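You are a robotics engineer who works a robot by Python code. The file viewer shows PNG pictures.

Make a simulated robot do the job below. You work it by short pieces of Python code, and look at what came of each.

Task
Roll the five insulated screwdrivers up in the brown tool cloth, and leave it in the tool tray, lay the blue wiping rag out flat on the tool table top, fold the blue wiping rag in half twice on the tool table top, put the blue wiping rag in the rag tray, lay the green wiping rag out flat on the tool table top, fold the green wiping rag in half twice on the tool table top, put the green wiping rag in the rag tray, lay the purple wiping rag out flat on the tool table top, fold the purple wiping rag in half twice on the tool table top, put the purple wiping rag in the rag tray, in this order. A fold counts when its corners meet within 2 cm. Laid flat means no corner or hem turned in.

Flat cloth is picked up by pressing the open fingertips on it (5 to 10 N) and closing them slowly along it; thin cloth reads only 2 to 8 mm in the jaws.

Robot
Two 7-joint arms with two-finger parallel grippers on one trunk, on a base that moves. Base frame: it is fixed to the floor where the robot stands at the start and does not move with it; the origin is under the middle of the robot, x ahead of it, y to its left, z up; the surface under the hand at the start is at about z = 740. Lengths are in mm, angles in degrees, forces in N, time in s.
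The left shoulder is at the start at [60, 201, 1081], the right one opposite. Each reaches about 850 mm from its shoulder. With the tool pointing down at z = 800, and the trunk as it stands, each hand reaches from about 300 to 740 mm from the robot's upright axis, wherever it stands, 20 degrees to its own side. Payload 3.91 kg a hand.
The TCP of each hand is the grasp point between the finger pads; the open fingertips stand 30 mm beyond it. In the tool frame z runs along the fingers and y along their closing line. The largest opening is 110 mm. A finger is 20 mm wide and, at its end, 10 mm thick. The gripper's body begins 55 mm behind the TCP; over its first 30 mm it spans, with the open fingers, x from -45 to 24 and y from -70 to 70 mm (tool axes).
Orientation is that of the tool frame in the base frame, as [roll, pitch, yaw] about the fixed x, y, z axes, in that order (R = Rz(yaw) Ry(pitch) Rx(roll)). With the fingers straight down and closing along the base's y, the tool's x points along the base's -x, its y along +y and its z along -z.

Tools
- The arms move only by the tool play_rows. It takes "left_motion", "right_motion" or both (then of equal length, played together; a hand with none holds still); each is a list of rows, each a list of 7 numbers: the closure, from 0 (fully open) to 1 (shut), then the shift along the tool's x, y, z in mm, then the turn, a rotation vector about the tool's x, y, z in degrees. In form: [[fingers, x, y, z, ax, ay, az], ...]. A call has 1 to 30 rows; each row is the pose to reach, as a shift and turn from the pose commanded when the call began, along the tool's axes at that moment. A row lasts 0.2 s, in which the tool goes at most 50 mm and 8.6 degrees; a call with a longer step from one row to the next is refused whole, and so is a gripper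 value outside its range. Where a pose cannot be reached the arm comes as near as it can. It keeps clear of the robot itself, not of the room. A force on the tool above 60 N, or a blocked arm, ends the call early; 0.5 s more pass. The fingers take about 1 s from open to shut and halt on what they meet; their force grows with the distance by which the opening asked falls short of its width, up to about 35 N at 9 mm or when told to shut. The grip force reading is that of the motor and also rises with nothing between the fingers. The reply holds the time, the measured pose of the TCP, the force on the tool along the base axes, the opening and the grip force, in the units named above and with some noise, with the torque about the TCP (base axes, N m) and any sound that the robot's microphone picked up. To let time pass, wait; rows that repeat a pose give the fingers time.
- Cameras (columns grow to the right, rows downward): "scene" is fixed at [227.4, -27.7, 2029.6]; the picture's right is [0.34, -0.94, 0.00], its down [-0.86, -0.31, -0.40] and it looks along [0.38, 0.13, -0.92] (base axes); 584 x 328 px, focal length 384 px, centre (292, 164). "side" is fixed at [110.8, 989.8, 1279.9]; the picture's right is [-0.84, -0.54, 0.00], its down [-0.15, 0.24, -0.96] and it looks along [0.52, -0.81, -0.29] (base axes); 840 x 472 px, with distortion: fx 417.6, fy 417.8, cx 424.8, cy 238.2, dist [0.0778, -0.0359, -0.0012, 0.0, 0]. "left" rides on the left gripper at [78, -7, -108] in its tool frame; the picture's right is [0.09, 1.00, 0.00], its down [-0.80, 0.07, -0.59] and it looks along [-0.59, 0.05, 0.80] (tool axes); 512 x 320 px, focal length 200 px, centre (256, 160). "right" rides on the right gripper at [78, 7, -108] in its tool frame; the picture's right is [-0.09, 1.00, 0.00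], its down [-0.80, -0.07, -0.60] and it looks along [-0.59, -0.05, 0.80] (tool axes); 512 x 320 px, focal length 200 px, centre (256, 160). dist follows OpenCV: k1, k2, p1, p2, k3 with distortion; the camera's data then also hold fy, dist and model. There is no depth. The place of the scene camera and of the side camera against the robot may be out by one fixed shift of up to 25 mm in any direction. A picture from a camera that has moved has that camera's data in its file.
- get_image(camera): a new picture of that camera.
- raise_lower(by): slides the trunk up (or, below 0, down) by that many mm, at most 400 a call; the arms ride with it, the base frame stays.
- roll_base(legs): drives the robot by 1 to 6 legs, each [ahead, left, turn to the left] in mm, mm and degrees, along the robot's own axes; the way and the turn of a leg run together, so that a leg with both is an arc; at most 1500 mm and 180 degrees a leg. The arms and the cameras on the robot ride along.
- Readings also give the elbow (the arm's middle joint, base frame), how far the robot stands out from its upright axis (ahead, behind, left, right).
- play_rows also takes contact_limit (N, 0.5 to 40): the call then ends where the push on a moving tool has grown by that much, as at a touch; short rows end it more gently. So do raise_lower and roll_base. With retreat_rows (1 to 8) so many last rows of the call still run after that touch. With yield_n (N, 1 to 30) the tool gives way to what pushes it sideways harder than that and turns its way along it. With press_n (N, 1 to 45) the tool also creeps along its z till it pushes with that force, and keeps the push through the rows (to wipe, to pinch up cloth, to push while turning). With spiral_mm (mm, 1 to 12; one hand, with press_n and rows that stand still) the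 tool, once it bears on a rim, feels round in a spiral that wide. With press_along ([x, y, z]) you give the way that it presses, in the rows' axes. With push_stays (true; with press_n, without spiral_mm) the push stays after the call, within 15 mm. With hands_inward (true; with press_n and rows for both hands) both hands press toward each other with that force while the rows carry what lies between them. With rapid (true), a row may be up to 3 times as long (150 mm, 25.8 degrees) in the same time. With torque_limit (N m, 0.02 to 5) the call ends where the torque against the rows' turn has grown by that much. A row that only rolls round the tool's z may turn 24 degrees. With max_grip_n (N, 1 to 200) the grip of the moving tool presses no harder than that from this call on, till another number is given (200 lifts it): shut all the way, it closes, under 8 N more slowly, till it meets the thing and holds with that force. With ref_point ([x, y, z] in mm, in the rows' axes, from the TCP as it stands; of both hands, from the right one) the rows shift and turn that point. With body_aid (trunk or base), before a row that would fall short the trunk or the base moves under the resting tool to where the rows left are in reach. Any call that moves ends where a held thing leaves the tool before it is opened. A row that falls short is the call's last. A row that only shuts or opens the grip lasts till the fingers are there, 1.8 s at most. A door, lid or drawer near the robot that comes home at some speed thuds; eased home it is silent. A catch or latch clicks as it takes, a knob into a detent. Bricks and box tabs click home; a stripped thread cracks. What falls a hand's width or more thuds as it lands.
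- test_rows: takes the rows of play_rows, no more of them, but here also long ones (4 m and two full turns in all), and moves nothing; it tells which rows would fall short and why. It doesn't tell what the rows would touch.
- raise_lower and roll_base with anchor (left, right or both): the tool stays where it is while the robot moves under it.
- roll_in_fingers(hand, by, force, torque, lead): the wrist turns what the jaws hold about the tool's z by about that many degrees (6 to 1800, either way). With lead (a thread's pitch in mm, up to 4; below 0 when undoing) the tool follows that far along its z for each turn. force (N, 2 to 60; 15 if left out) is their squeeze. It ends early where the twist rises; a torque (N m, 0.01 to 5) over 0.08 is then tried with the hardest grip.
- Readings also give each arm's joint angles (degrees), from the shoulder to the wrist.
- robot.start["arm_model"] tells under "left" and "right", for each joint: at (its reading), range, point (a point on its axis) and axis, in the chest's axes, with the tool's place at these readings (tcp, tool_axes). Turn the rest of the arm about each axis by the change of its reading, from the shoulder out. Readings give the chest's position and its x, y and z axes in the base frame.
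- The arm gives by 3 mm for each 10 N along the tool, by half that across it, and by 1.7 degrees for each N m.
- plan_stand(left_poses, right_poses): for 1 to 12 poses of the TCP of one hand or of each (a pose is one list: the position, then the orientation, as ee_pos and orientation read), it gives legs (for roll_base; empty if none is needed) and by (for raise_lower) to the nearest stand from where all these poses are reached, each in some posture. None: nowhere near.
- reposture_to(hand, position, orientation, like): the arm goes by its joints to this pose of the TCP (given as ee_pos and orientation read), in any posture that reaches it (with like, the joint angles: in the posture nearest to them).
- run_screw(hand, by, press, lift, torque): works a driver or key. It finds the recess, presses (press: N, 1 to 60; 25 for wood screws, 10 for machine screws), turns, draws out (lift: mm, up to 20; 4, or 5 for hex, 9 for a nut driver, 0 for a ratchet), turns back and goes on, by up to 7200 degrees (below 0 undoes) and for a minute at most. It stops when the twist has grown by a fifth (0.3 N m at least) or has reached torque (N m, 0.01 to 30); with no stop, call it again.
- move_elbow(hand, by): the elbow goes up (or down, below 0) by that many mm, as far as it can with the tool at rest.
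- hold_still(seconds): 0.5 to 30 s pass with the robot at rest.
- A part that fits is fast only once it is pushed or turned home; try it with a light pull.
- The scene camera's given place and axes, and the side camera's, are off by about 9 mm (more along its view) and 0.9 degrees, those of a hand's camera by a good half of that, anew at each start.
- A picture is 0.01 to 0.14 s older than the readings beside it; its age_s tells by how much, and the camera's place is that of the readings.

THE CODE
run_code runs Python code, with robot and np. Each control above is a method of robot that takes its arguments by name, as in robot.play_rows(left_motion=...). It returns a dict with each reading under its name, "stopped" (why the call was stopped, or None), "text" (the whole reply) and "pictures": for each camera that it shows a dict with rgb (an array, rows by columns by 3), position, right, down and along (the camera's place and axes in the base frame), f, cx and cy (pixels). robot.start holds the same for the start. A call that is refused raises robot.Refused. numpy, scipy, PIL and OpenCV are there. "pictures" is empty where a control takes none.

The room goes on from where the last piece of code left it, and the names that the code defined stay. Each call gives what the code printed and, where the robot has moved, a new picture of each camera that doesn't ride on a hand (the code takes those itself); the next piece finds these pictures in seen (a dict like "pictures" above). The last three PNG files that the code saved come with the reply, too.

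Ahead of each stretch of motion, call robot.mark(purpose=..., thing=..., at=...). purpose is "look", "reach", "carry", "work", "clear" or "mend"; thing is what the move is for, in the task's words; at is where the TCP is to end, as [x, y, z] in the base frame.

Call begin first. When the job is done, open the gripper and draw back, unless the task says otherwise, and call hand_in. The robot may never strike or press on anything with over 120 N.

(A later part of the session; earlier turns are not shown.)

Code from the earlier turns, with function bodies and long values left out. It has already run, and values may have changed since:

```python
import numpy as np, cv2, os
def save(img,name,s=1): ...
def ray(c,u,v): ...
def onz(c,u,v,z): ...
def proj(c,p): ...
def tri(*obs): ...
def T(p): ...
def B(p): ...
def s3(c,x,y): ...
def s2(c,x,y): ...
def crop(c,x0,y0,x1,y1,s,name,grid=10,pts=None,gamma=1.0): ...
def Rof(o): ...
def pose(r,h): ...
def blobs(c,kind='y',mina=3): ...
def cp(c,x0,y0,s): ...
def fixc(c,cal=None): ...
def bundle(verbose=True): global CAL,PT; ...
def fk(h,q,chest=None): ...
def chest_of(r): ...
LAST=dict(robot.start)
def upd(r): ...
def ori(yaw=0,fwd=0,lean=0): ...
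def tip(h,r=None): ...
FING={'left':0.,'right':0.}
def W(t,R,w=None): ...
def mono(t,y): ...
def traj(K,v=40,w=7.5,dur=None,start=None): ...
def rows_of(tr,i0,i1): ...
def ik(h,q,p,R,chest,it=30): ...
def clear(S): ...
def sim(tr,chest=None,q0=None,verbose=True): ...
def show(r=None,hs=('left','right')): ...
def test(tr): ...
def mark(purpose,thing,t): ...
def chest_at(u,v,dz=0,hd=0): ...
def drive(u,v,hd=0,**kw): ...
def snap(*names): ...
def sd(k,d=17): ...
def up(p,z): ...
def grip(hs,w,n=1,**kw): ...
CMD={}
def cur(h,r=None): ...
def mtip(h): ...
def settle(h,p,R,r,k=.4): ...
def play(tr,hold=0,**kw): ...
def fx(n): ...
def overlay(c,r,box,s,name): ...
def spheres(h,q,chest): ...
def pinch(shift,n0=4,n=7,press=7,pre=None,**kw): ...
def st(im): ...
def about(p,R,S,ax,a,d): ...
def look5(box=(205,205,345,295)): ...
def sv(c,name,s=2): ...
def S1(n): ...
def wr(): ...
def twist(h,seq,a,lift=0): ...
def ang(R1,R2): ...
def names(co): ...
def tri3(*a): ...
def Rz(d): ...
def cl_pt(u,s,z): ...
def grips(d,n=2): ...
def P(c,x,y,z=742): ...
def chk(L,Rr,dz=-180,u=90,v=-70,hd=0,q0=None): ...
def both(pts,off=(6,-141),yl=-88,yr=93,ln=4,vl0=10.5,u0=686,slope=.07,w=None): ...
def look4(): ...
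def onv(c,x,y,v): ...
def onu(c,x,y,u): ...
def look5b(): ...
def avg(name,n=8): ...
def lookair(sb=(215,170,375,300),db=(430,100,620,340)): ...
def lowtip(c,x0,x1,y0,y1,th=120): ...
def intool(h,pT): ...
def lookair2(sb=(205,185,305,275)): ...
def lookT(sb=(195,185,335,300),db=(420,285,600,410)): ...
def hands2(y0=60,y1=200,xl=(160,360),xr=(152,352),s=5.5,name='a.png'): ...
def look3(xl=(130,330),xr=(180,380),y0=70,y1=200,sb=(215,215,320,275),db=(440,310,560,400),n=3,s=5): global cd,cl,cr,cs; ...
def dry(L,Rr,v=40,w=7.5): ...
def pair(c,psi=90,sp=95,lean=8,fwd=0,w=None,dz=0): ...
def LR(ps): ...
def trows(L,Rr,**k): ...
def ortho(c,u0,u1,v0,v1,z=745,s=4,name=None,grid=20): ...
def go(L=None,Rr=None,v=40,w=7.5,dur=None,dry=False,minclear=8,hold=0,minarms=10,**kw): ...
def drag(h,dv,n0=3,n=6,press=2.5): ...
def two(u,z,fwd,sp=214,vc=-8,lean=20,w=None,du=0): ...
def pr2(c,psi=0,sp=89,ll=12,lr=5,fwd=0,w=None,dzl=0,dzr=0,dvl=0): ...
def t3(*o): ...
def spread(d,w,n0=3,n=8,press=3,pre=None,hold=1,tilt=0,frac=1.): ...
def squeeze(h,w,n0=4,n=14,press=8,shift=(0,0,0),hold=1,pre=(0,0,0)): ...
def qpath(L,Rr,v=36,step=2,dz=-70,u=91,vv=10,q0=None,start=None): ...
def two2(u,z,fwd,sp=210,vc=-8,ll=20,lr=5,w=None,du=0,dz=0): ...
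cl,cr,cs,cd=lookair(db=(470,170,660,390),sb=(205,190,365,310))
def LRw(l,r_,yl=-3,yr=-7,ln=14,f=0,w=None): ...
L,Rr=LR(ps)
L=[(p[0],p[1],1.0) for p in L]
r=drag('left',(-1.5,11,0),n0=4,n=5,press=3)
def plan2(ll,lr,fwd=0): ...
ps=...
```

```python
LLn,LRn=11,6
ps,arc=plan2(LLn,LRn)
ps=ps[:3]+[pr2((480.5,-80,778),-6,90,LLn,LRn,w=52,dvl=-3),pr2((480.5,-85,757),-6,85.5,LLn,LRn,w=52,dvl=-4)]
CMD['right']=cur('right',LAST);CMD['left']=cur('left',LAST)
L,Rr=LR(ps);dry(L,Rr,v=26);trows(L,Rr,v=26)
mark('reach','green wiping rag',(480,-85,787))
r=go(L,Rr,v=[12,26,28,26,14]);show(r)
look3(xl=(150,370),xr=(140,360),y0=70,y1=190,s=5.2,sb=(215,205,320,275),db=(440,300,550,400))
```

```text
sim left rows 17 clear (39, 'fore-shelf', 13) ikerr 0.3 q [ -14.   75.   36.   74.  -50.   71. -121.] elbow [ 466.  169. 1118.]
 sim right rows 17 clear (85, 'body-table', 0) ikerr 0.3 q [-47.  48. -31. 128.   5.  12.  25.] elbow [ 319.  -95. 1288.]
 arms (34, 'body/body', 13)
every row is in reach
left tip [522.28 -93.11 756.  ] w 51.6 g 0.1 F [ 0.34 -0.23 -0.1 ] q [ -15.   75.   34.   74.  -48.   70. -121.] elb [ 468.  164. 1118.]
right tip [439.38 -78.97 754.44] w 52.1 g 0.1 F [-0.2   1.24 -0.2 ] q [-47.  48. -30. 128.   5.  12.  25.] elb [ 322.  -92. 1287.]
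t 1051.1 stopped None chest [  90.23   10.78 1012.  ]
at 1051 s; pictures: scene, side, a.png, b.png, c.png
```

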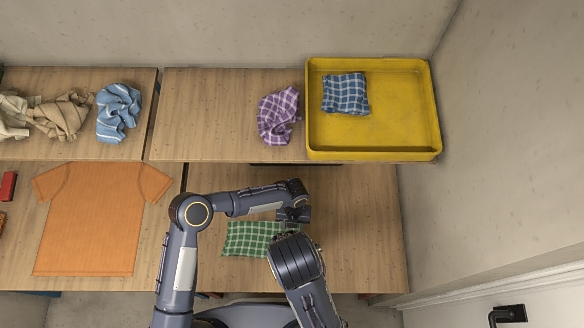

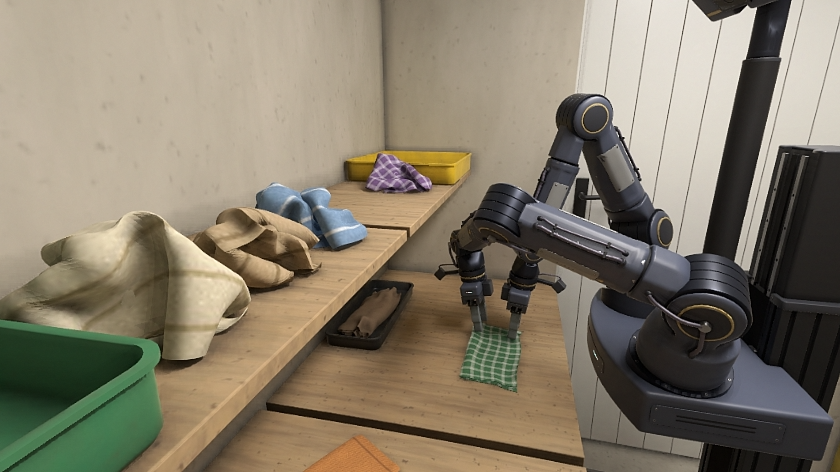

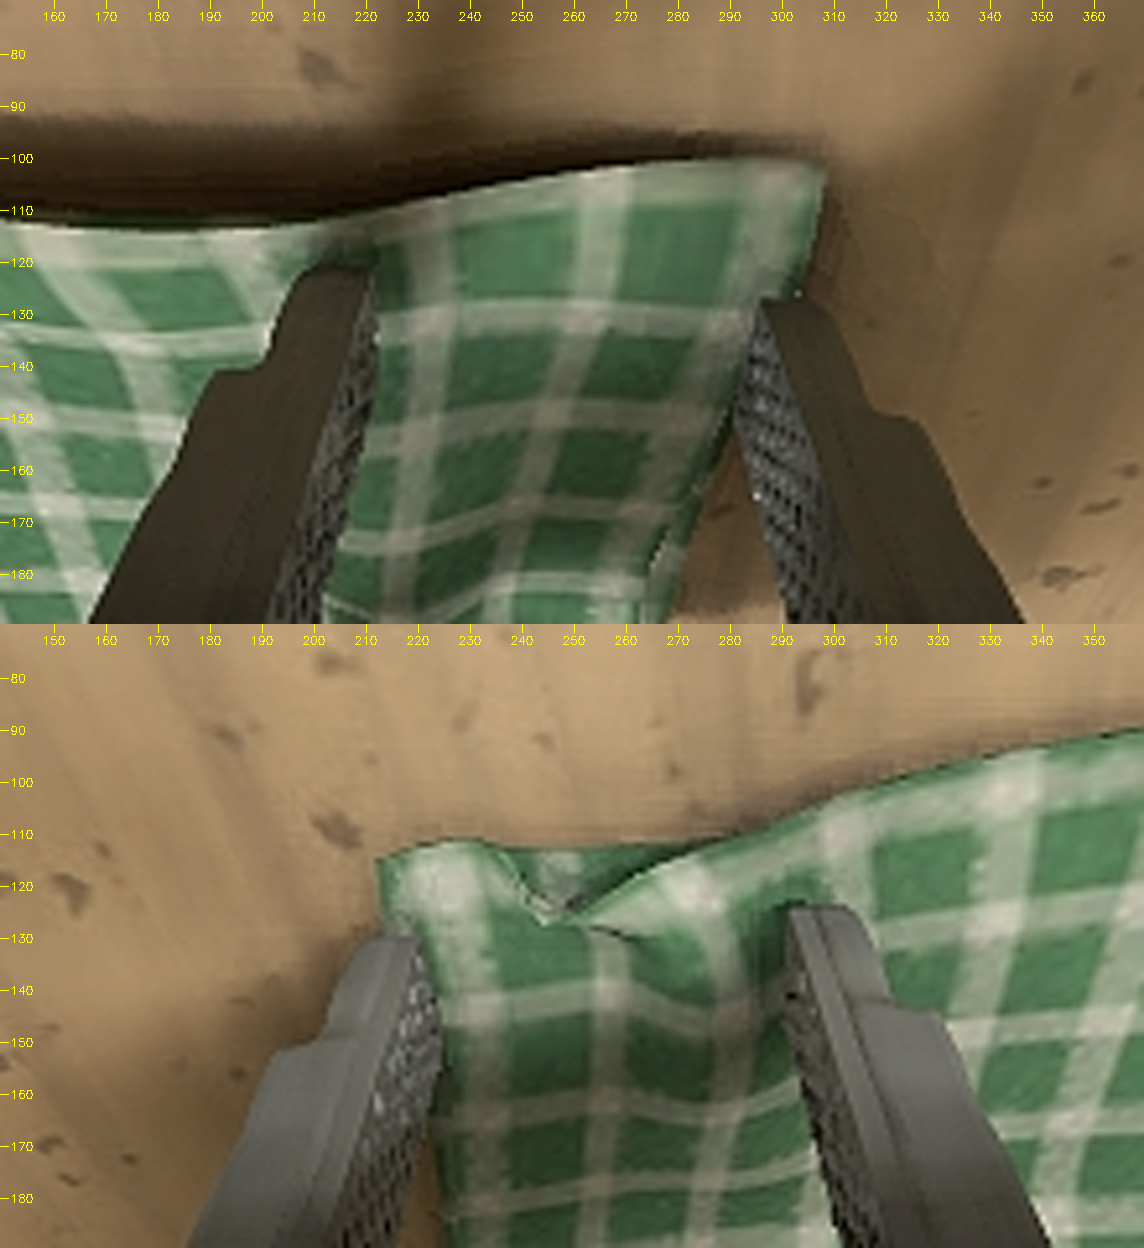

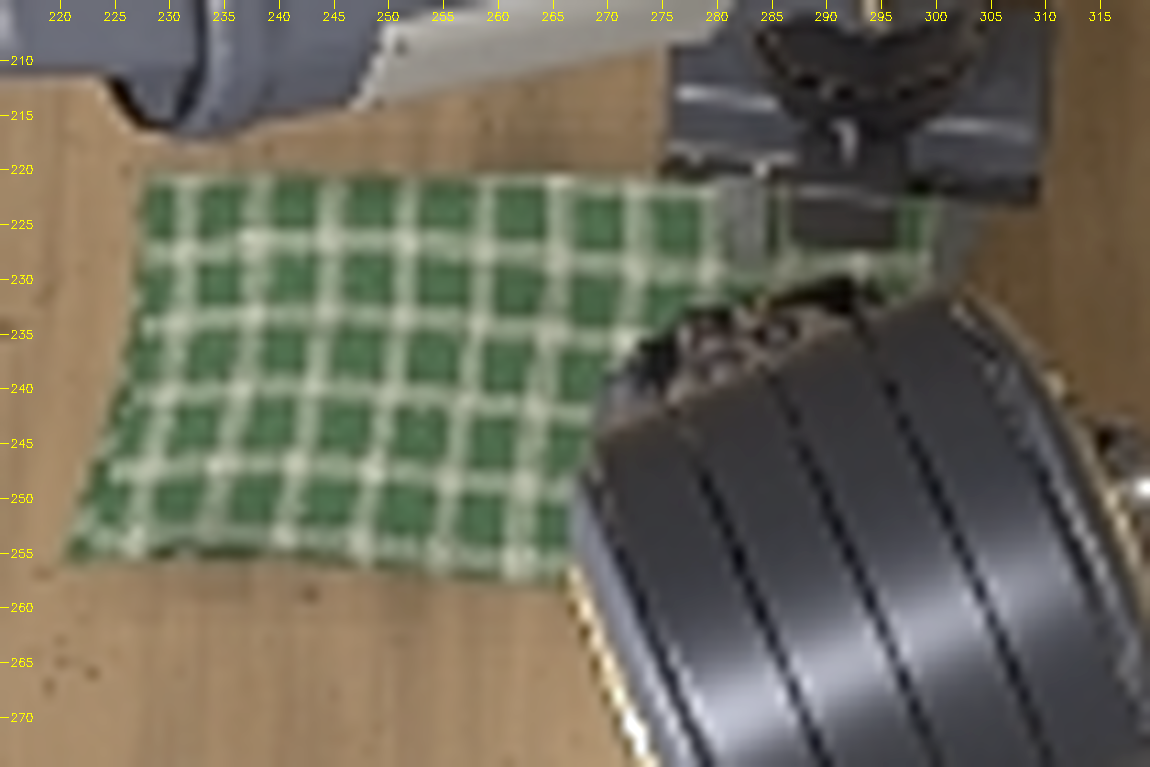

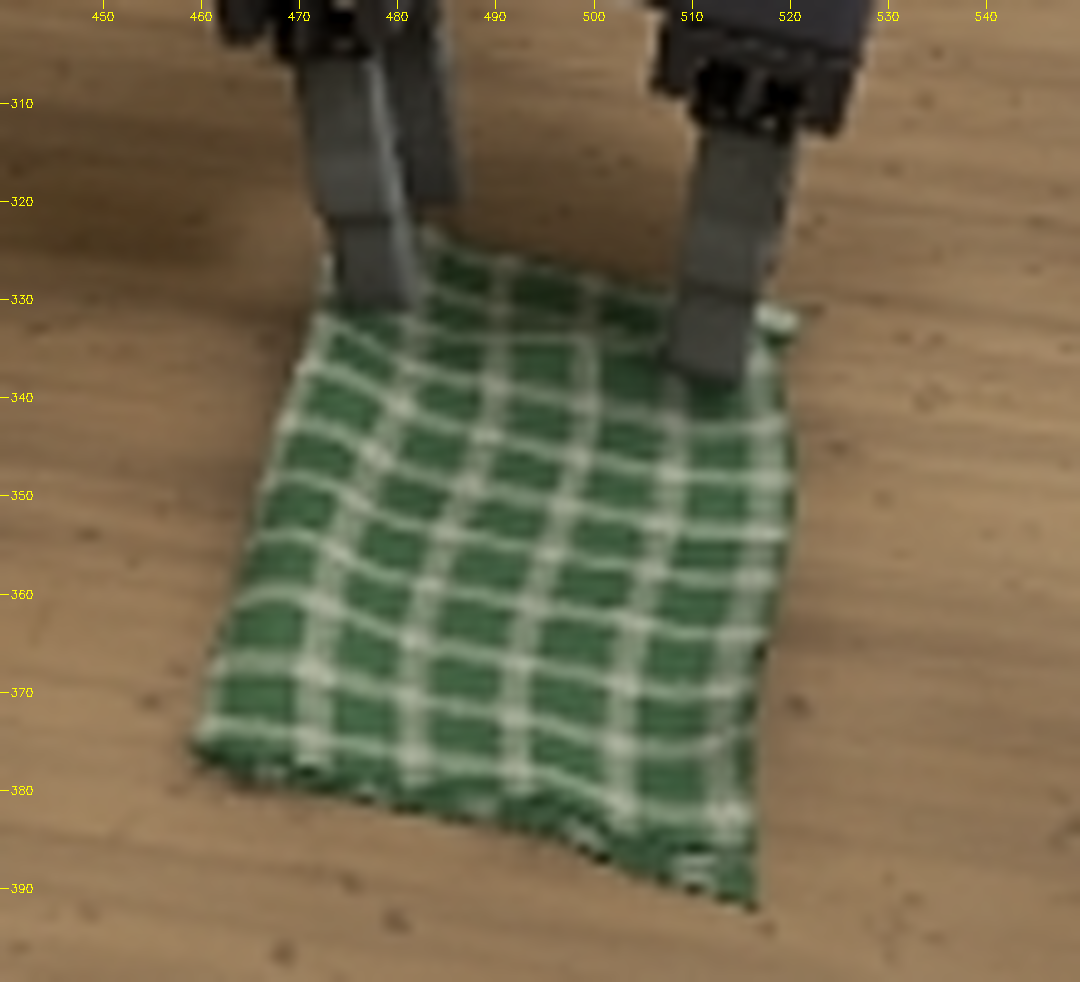

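```python
for p in[(308,103),(303,125),(290,152),(262,102),(220,111)]: print('L',P(cl,*p,746))
for p in[(212,115),(215,130),(225,165),(235,111),(285,112),(310,102)]: print('R',P(cr,*p,745))
for h in('left','right'):
    p,R=cur(h);t=tip(h);y=R[:,1]*np.sign(R[1,1]);print(h,t-26*y,t+26*y,R[:,2])
print('stat',P(cd,459,376,743),P(cd,516.7,392,741),P(cs,227.5,220.5,745),P(cs,220.5,255.8,741))
```

```text
L [ 546.  -128.2  746. ]
L [ 527.5 -127.6  746. ]
L [ 499.  -120.9  746. ]
L [547.2 -97.1 746. ]
L [540.4 -67.4 746. ]
R [ 416.8 -108.   745. ]
R [ 430.2 -110.   745. ]
R [ 469.3 -113.2  745. ]
R [416.9 -89.9 745. ]
R [424.7 -53.  745. ]
R [420.  -34.4 745. ]
left [ 519.86 -117.97  756.6 ] [525.33 -66.26 756.6 ] [-0.19  0.02 -0.98]
right [ 435.97 -104.57  755.96] [441.36 -52.85 756.  ] [ 0.1  -0.01 -0.99]
stat [544.7 125.9 743. ] [422.  147.4 741. ] [543.5 131.8 745. ] [423.7 146.7 741. ]
at 1051 s; pictures: none, as the robot has not moved
```

```python
dv=Rz(-6)@np.array([0,1.,0])
ps=[pr2((480.8,-82.7,750),-6,85,LLn,LRn,w=52,dvl=-5)];L,Rr=LR(ps);print([(p[0]+30*p[1][:,2]).round(1) for p in ps[0]])
mark('work','green wiping rag',(482,-62,774))
r=go(L,Rr,v=8)
r=pinch({'left':dv*21,'right':dv*21},n0=5,n=13,press=8.5);show()
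look3(xl=(150,370),xr=(140,360),y0=70,y1=190,s=5.2,sb=(215,205,320,275),db=(440,300,550,400))
```

```text
[array([522.8, -89.6, 750. ]), array([438.8, -75.8, 750. ])]
left tip [522.11 -69.22 744.14] w 3.6 g 11.1 F [-0.14 -2.5   8.4 ] q [ -12.   74.   33.   78.  -50.   67. -121.] elb [ 467.  182. 1124.]
right tip [441.41 -53.65 743.36] w 2.5 g 35.0 F [-0.2  -0.57  8.7 ] q [-49.  52. -29. 125.   7.  12.  28.] elb [ 327.  -72. 1274.]
t 1056.0 stopped None chest [  90.43    9.86 1012.6 ]
at 1056 s; pictures: scene, side, a.png, b.png, c.png
```

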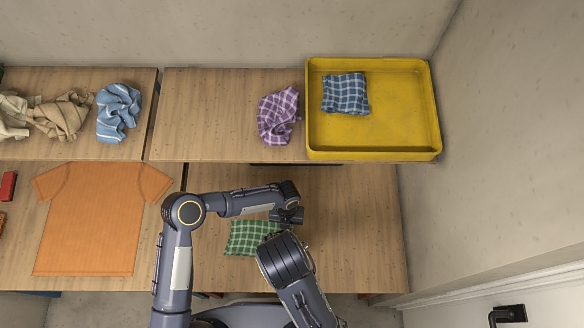

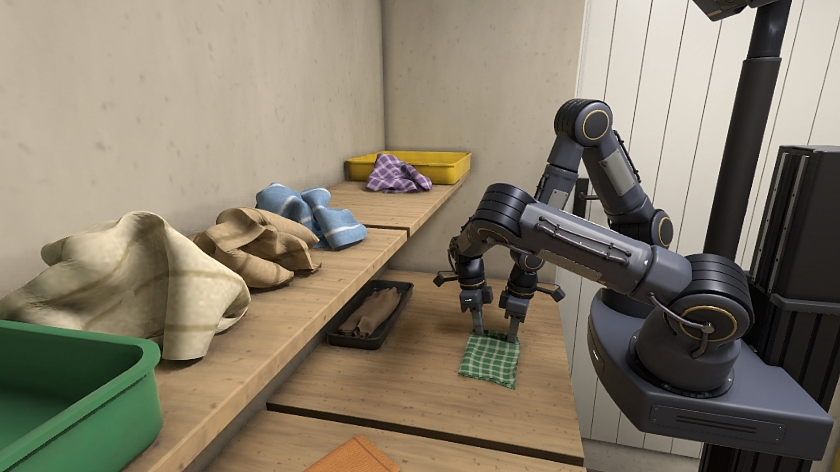

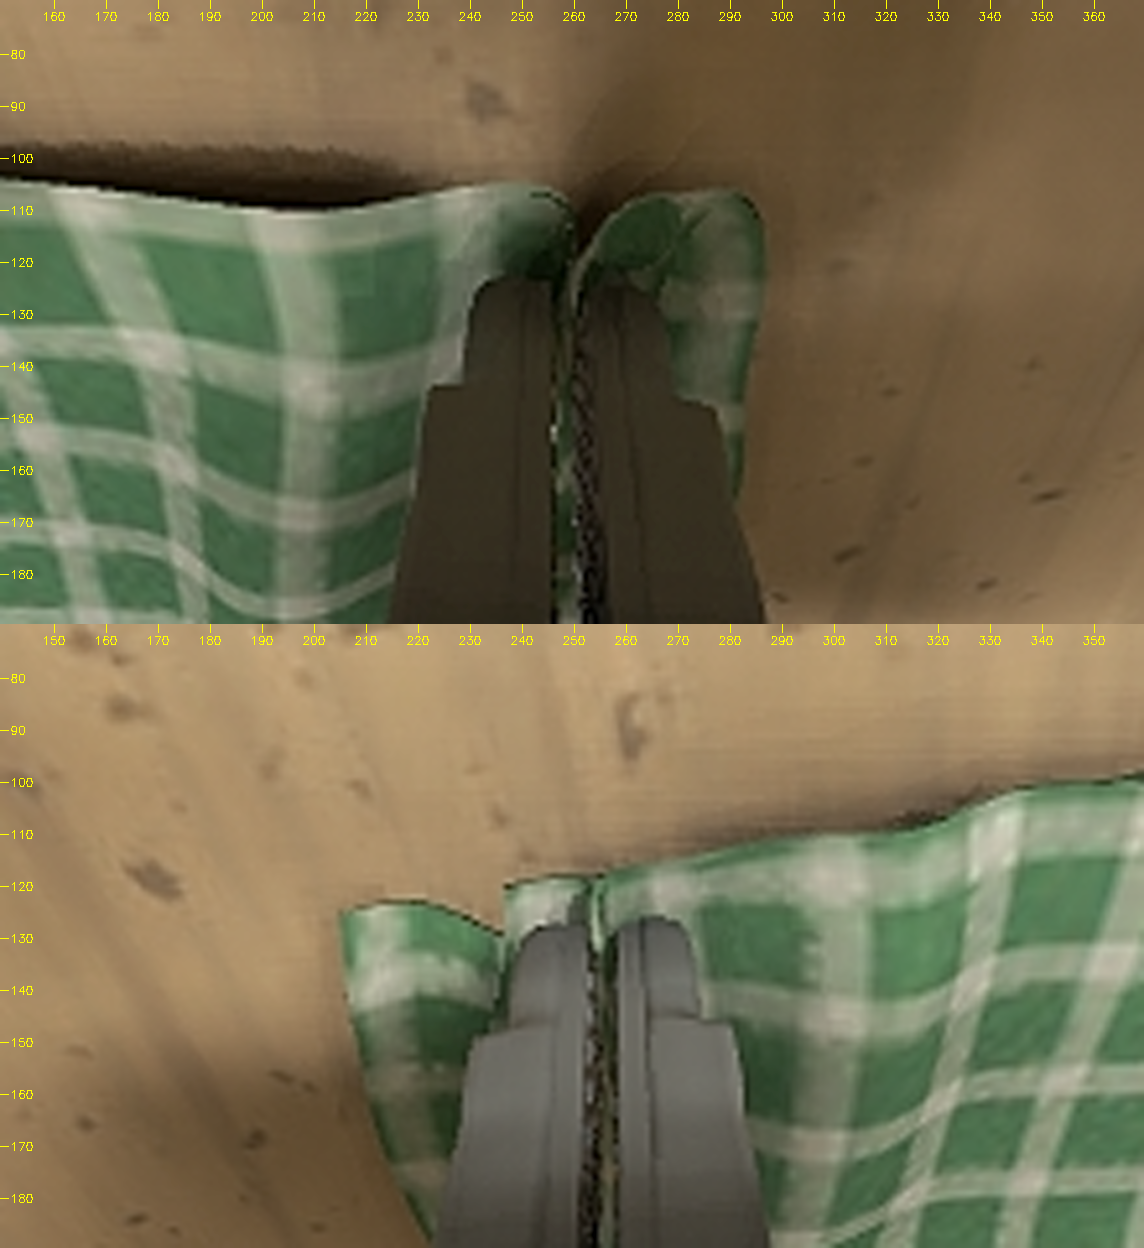

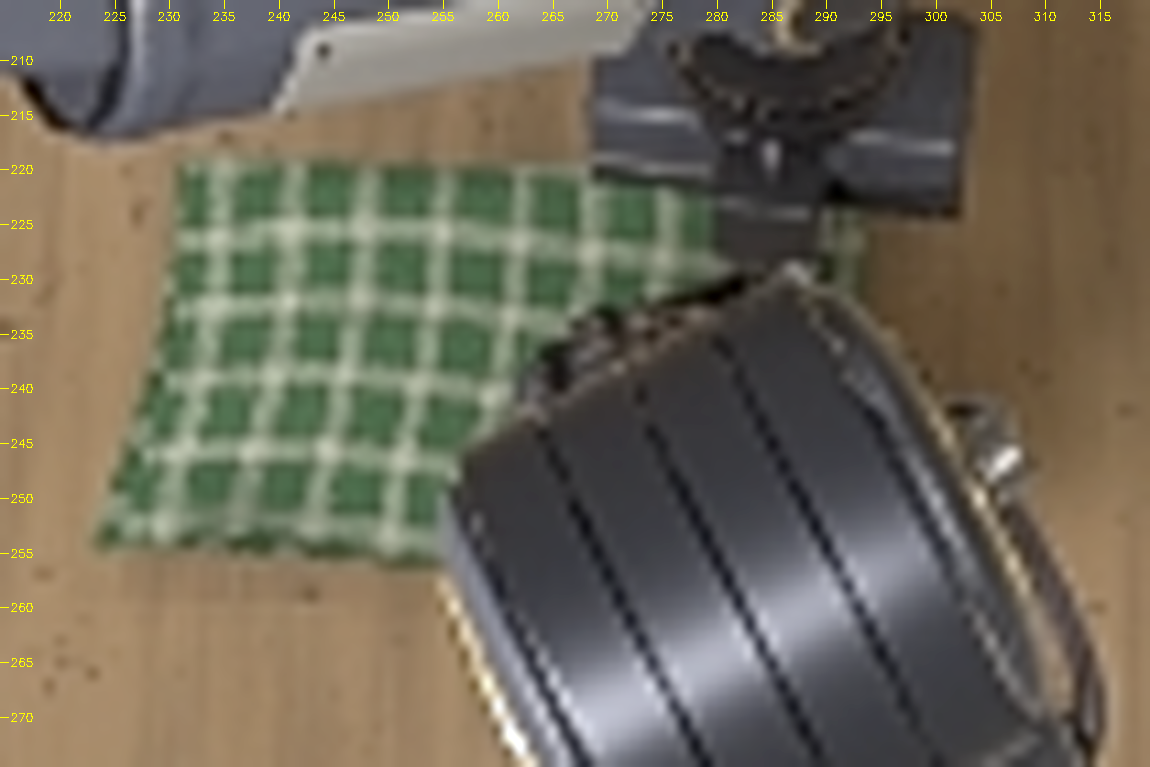

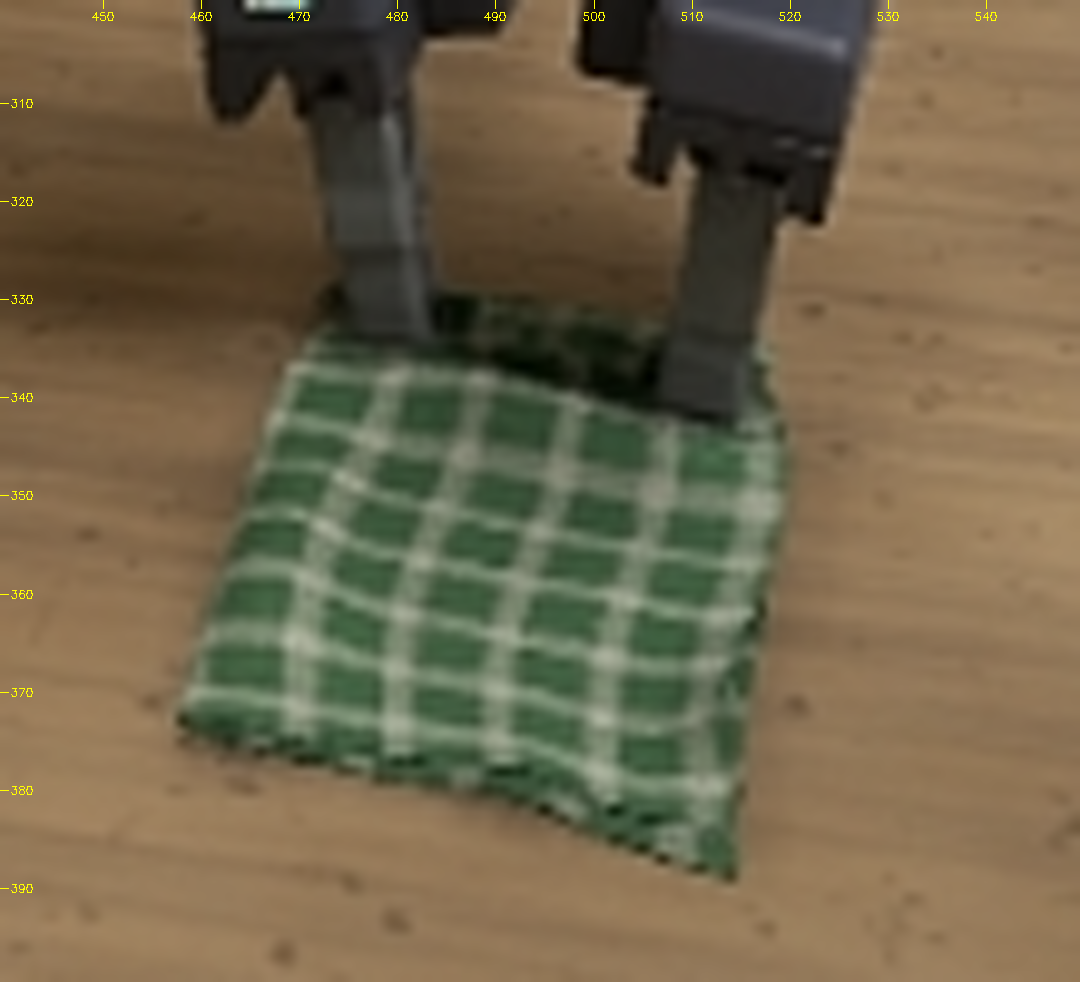

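```python
cr=avg('right',8);cl=avg('left',8)
crop(cr,195,105,295,190,11,'a.png',grid=5,gamma=.8);crop(cl,220,95,320,190,11,'b.png',grid=5,gamma=.6)
print(P(cr,205,125,742),P(cr,205,125,750),P(cr,236.5,120,745),P(cl,297,115,748))
print('stat',P(cd,457.7,373,743),P(cd,514.7,389,741),P(cs,230.7,219.3,745),P(cs,223,254.5,741))
show(upd(robot.hold_still(seconds=.5)))
```

```text
[421.8 -88.8 742. ] [417.3 -85.5 750. ] [420.4 -64.2 745. ] [543.5 -98.1 748. ]
stat [549.1 115.8 743. ] [426.2 138.5 741. ] [547.9 121.  745. ] [428.1 138.7 741. ]
left tip [522.29 -69.17 744.13] w 3.6 g 10.9 F [ 0.05 -2.25  8.  ] q [ -12.   74.   33.   78.  -50.   67. -121.] elb [ 467.  182. 1124.]
right tip [441.4  -53.67 743.35] w 2.5 g 35.5 F [-0.62 -2.64 10.1 ] q [-49.  52. -29. 125.   7.  12.  28.] elb [ 327.  -72. 1274.]
t 1056.5 stopped None chest [  90.5     9.74 1012.6 ]
at 1056 s; pictures: scene, side, a.png, b.png
```

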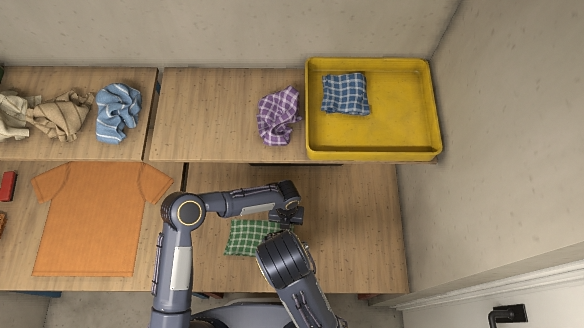

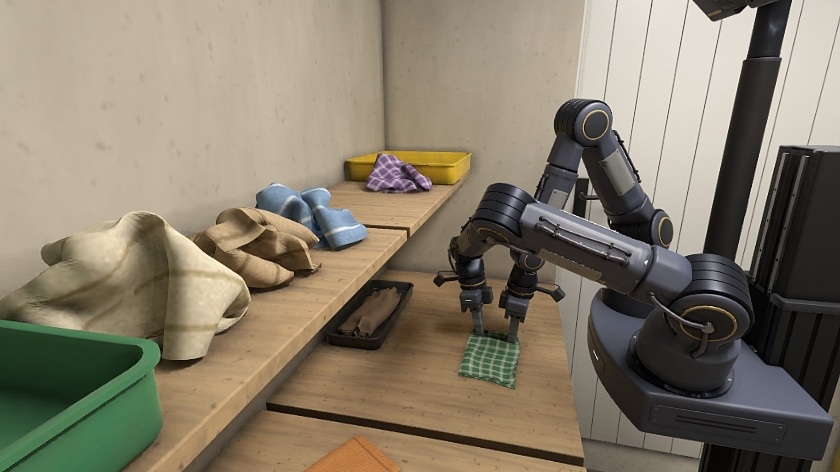

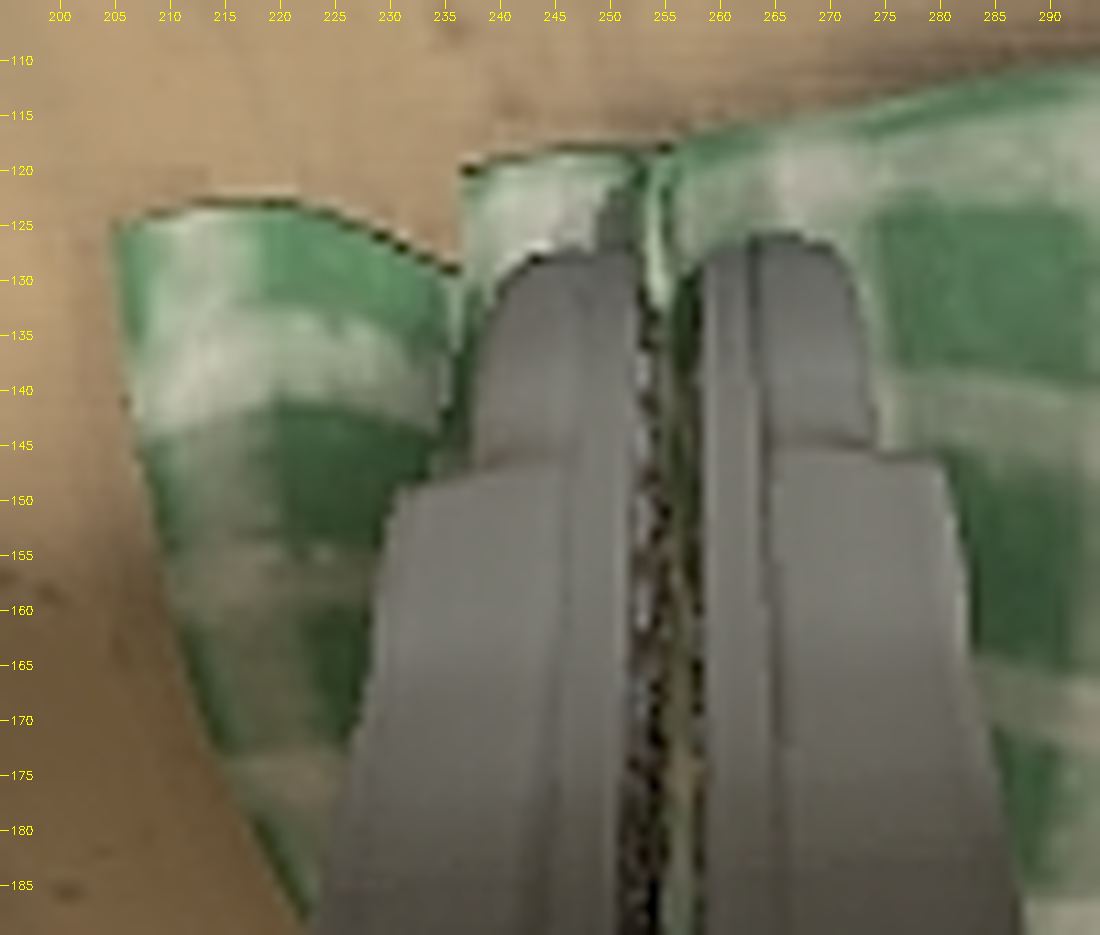

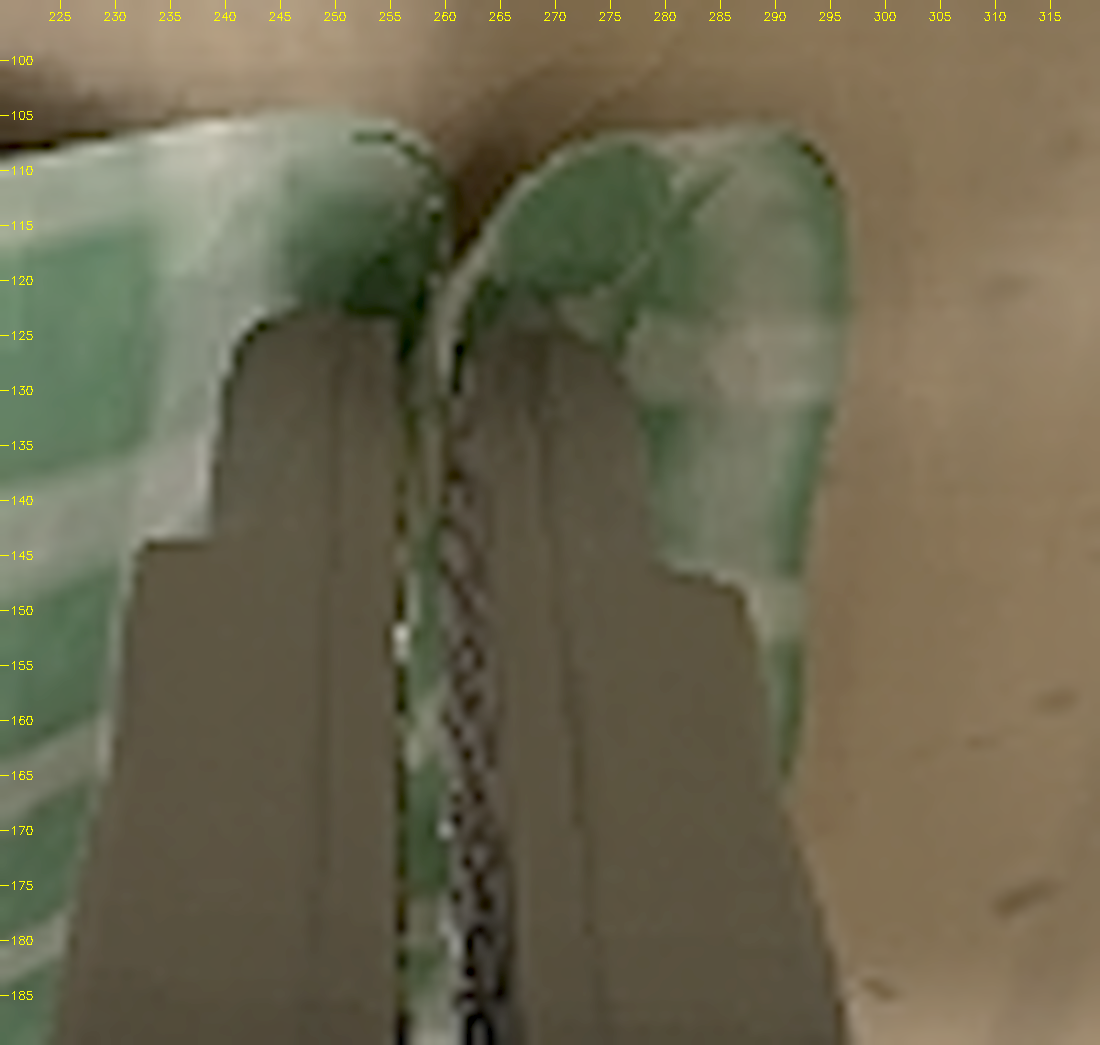

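```python
psi=-6
arc=[pr2((481.5,-59,758),psi,82.5,LLn,LRn,dvl=-7),pr2((482.5,-38,787),psi,83,LLn,LRn,dvl=-6),pr2((484,-6,808),psi,83,LLn,LRn,dvl=-3)]
L,Rr=LR(arc);print([(p[0]+30*p[1][:,2]).round(1) for p in arc[0]]);dry(L,Rr,v=14)
mark('work','green wiping rag',(485,57,785))
r=go(L,Rr,v=[9,14,14]);show(r)
look3(xl=(110,350),xr=(160,400),y0=60,y1=190,s=4.6,sb=(215,205,320,275),db=(440,290,550,400))
```

```text
[array([522.2, -66.8, 758. ]), array([440.8, -51.2, 758. ])]
 sim left rows 8 clear (25, 'wrist-shelf', 8) ikerr 0.3 q [  -6.   62.   36.   85.  -47.   71. -125.] elbow [ 447.  239. 1169.]
 sim right rows 8 clear (84, 'body-table', 0) ikerr 0.3 q [-63.  47. -33. 119.   8.  28.  35.] elbow [ 263.  -65. 1304.]
 arms (31, 'body/body', 0)
left tip [524.68 -11.42 803.6 ] w 3.4 g 10.1 F [ 0.3   0.53 -0.5 ] q [  -6.   63.   35.   85.  -46.   71. -125.] elb [ 450.  236. 1168.]
right tip [442.94   1.08 804.75] w 2.5 g 35.4 F [-0.15  0.16 -1.  ] q [-62.  47. -33. 119.   8.  27.  35.] elb [ 265.  -62. 1302.]
t 1058.7 stopped None chest [  90.91   10.01 1012.5 ]
at 1059 s; pictures: scene, side, a.png, b.png, c.png
```

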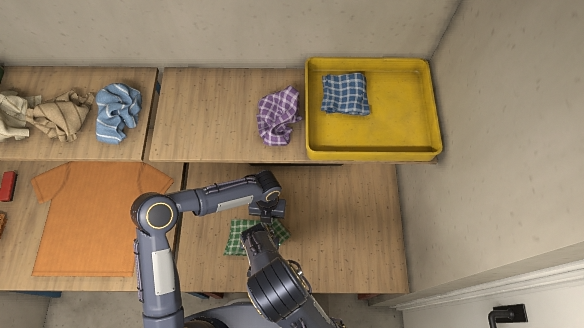

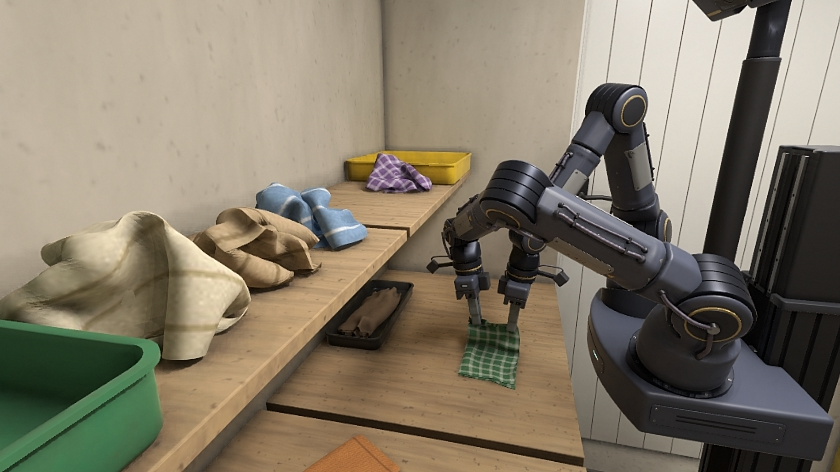

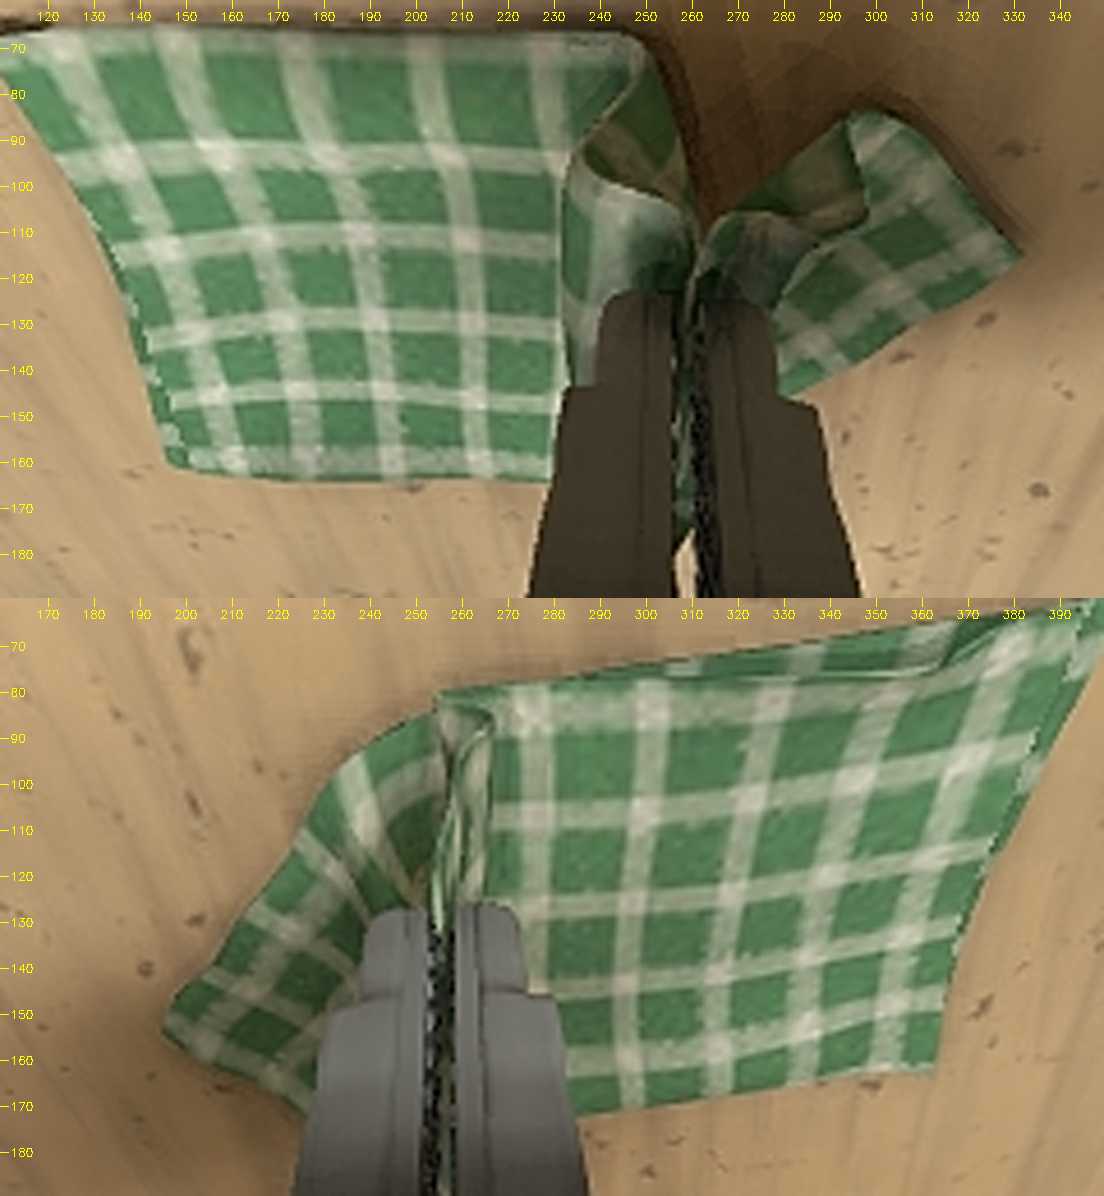

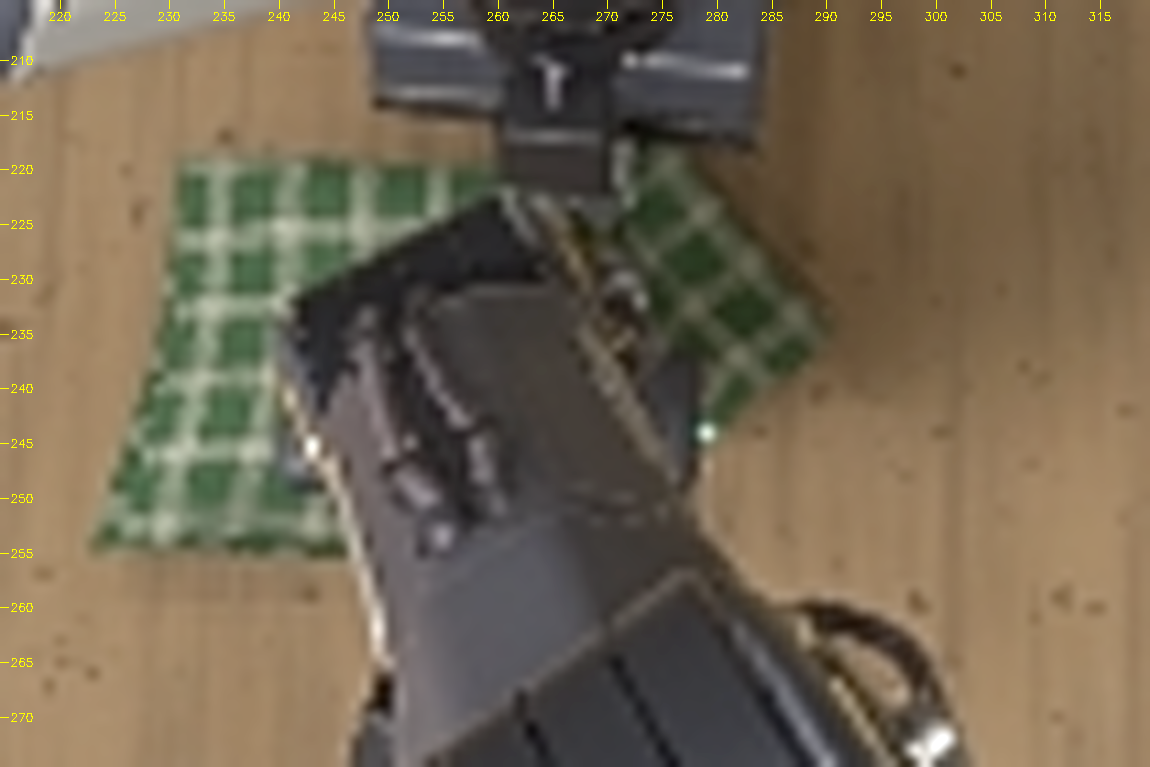

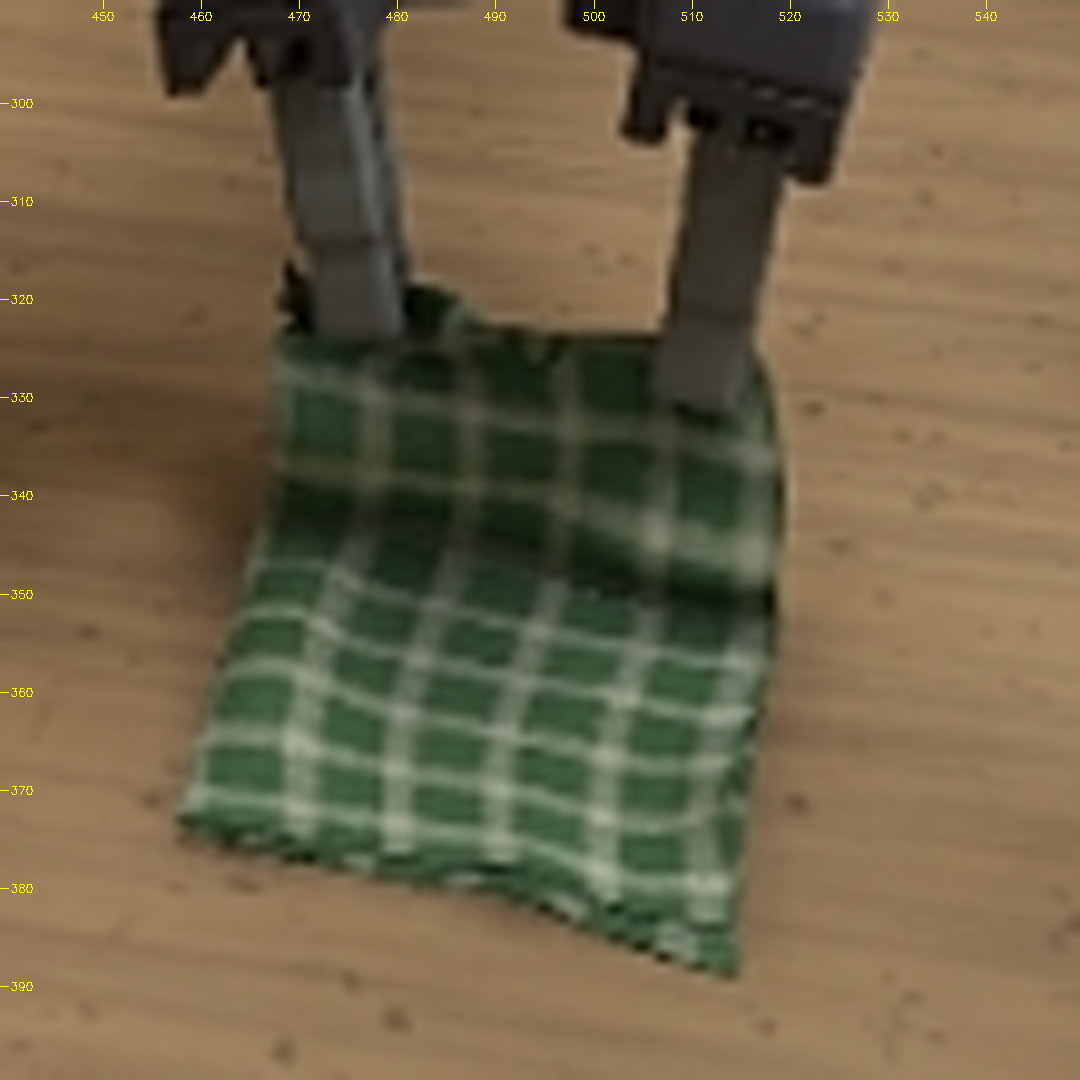

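```python
print(FING,repr(FING['left']))
arc=[pr2((485,18,799),psi,83,LLn,LRn,dvl=-2),pr2((486,38,783),-5.5,82.5,LLn,LRn),pr2((486.5,51,767),-5,82,LLn,LRn),pr2((487,57,756),-5,82,LLn,LRn,dzl=1,dzr=-1)]
L,Rr=LR(arc);dry(L,Rr,v=14)
r=go(L,Rr,v=[14,14,12,9]);show(r)
look3(xl=(110,370),xr=(140,400),y0=60,y1=190,s=4.4,sb=(215,205,320,275),db=(440,290,550,400))
```

```text
{'left': 1.0, 'right': 1.0} 1.0
 sim left rows 8 clear (26, 'fore-shelf', 0) ikerr 0.3 q [   3.   62.   32.   92.  -51.   64. -129.] elbow [ 447.  281. 1155.]
 sim right rows 8 clear (95, 'body-table', 8) ikerr 0.3 q [-62.  60. -27. 110.  12.  24.  39.] elbow [ 285.   -6. 1261.]
 arms (31, 'body/body', 6)
left tip [527.1   54.63 757.17] w 3.5 g 10.5 F [-0.63  0.33  1.  ] q [   2.   62.   32.   92.  -50.   64. -129.] elb [ 447.  278. 1157.]
right tip [445.38  60.1  753.76] w 2.5 g 35.5 F [ 0.73 -0.05  0.5 ] q [-62.  60. -27. 111.  12.  24.  39.] elb [ 284.   -5. 1261.]
t 1060.6 stopped None chest [  89.97   11.83 1012.3 ]
at 1061 s; pictures: scene, side, a.png, b.png, c.png
```

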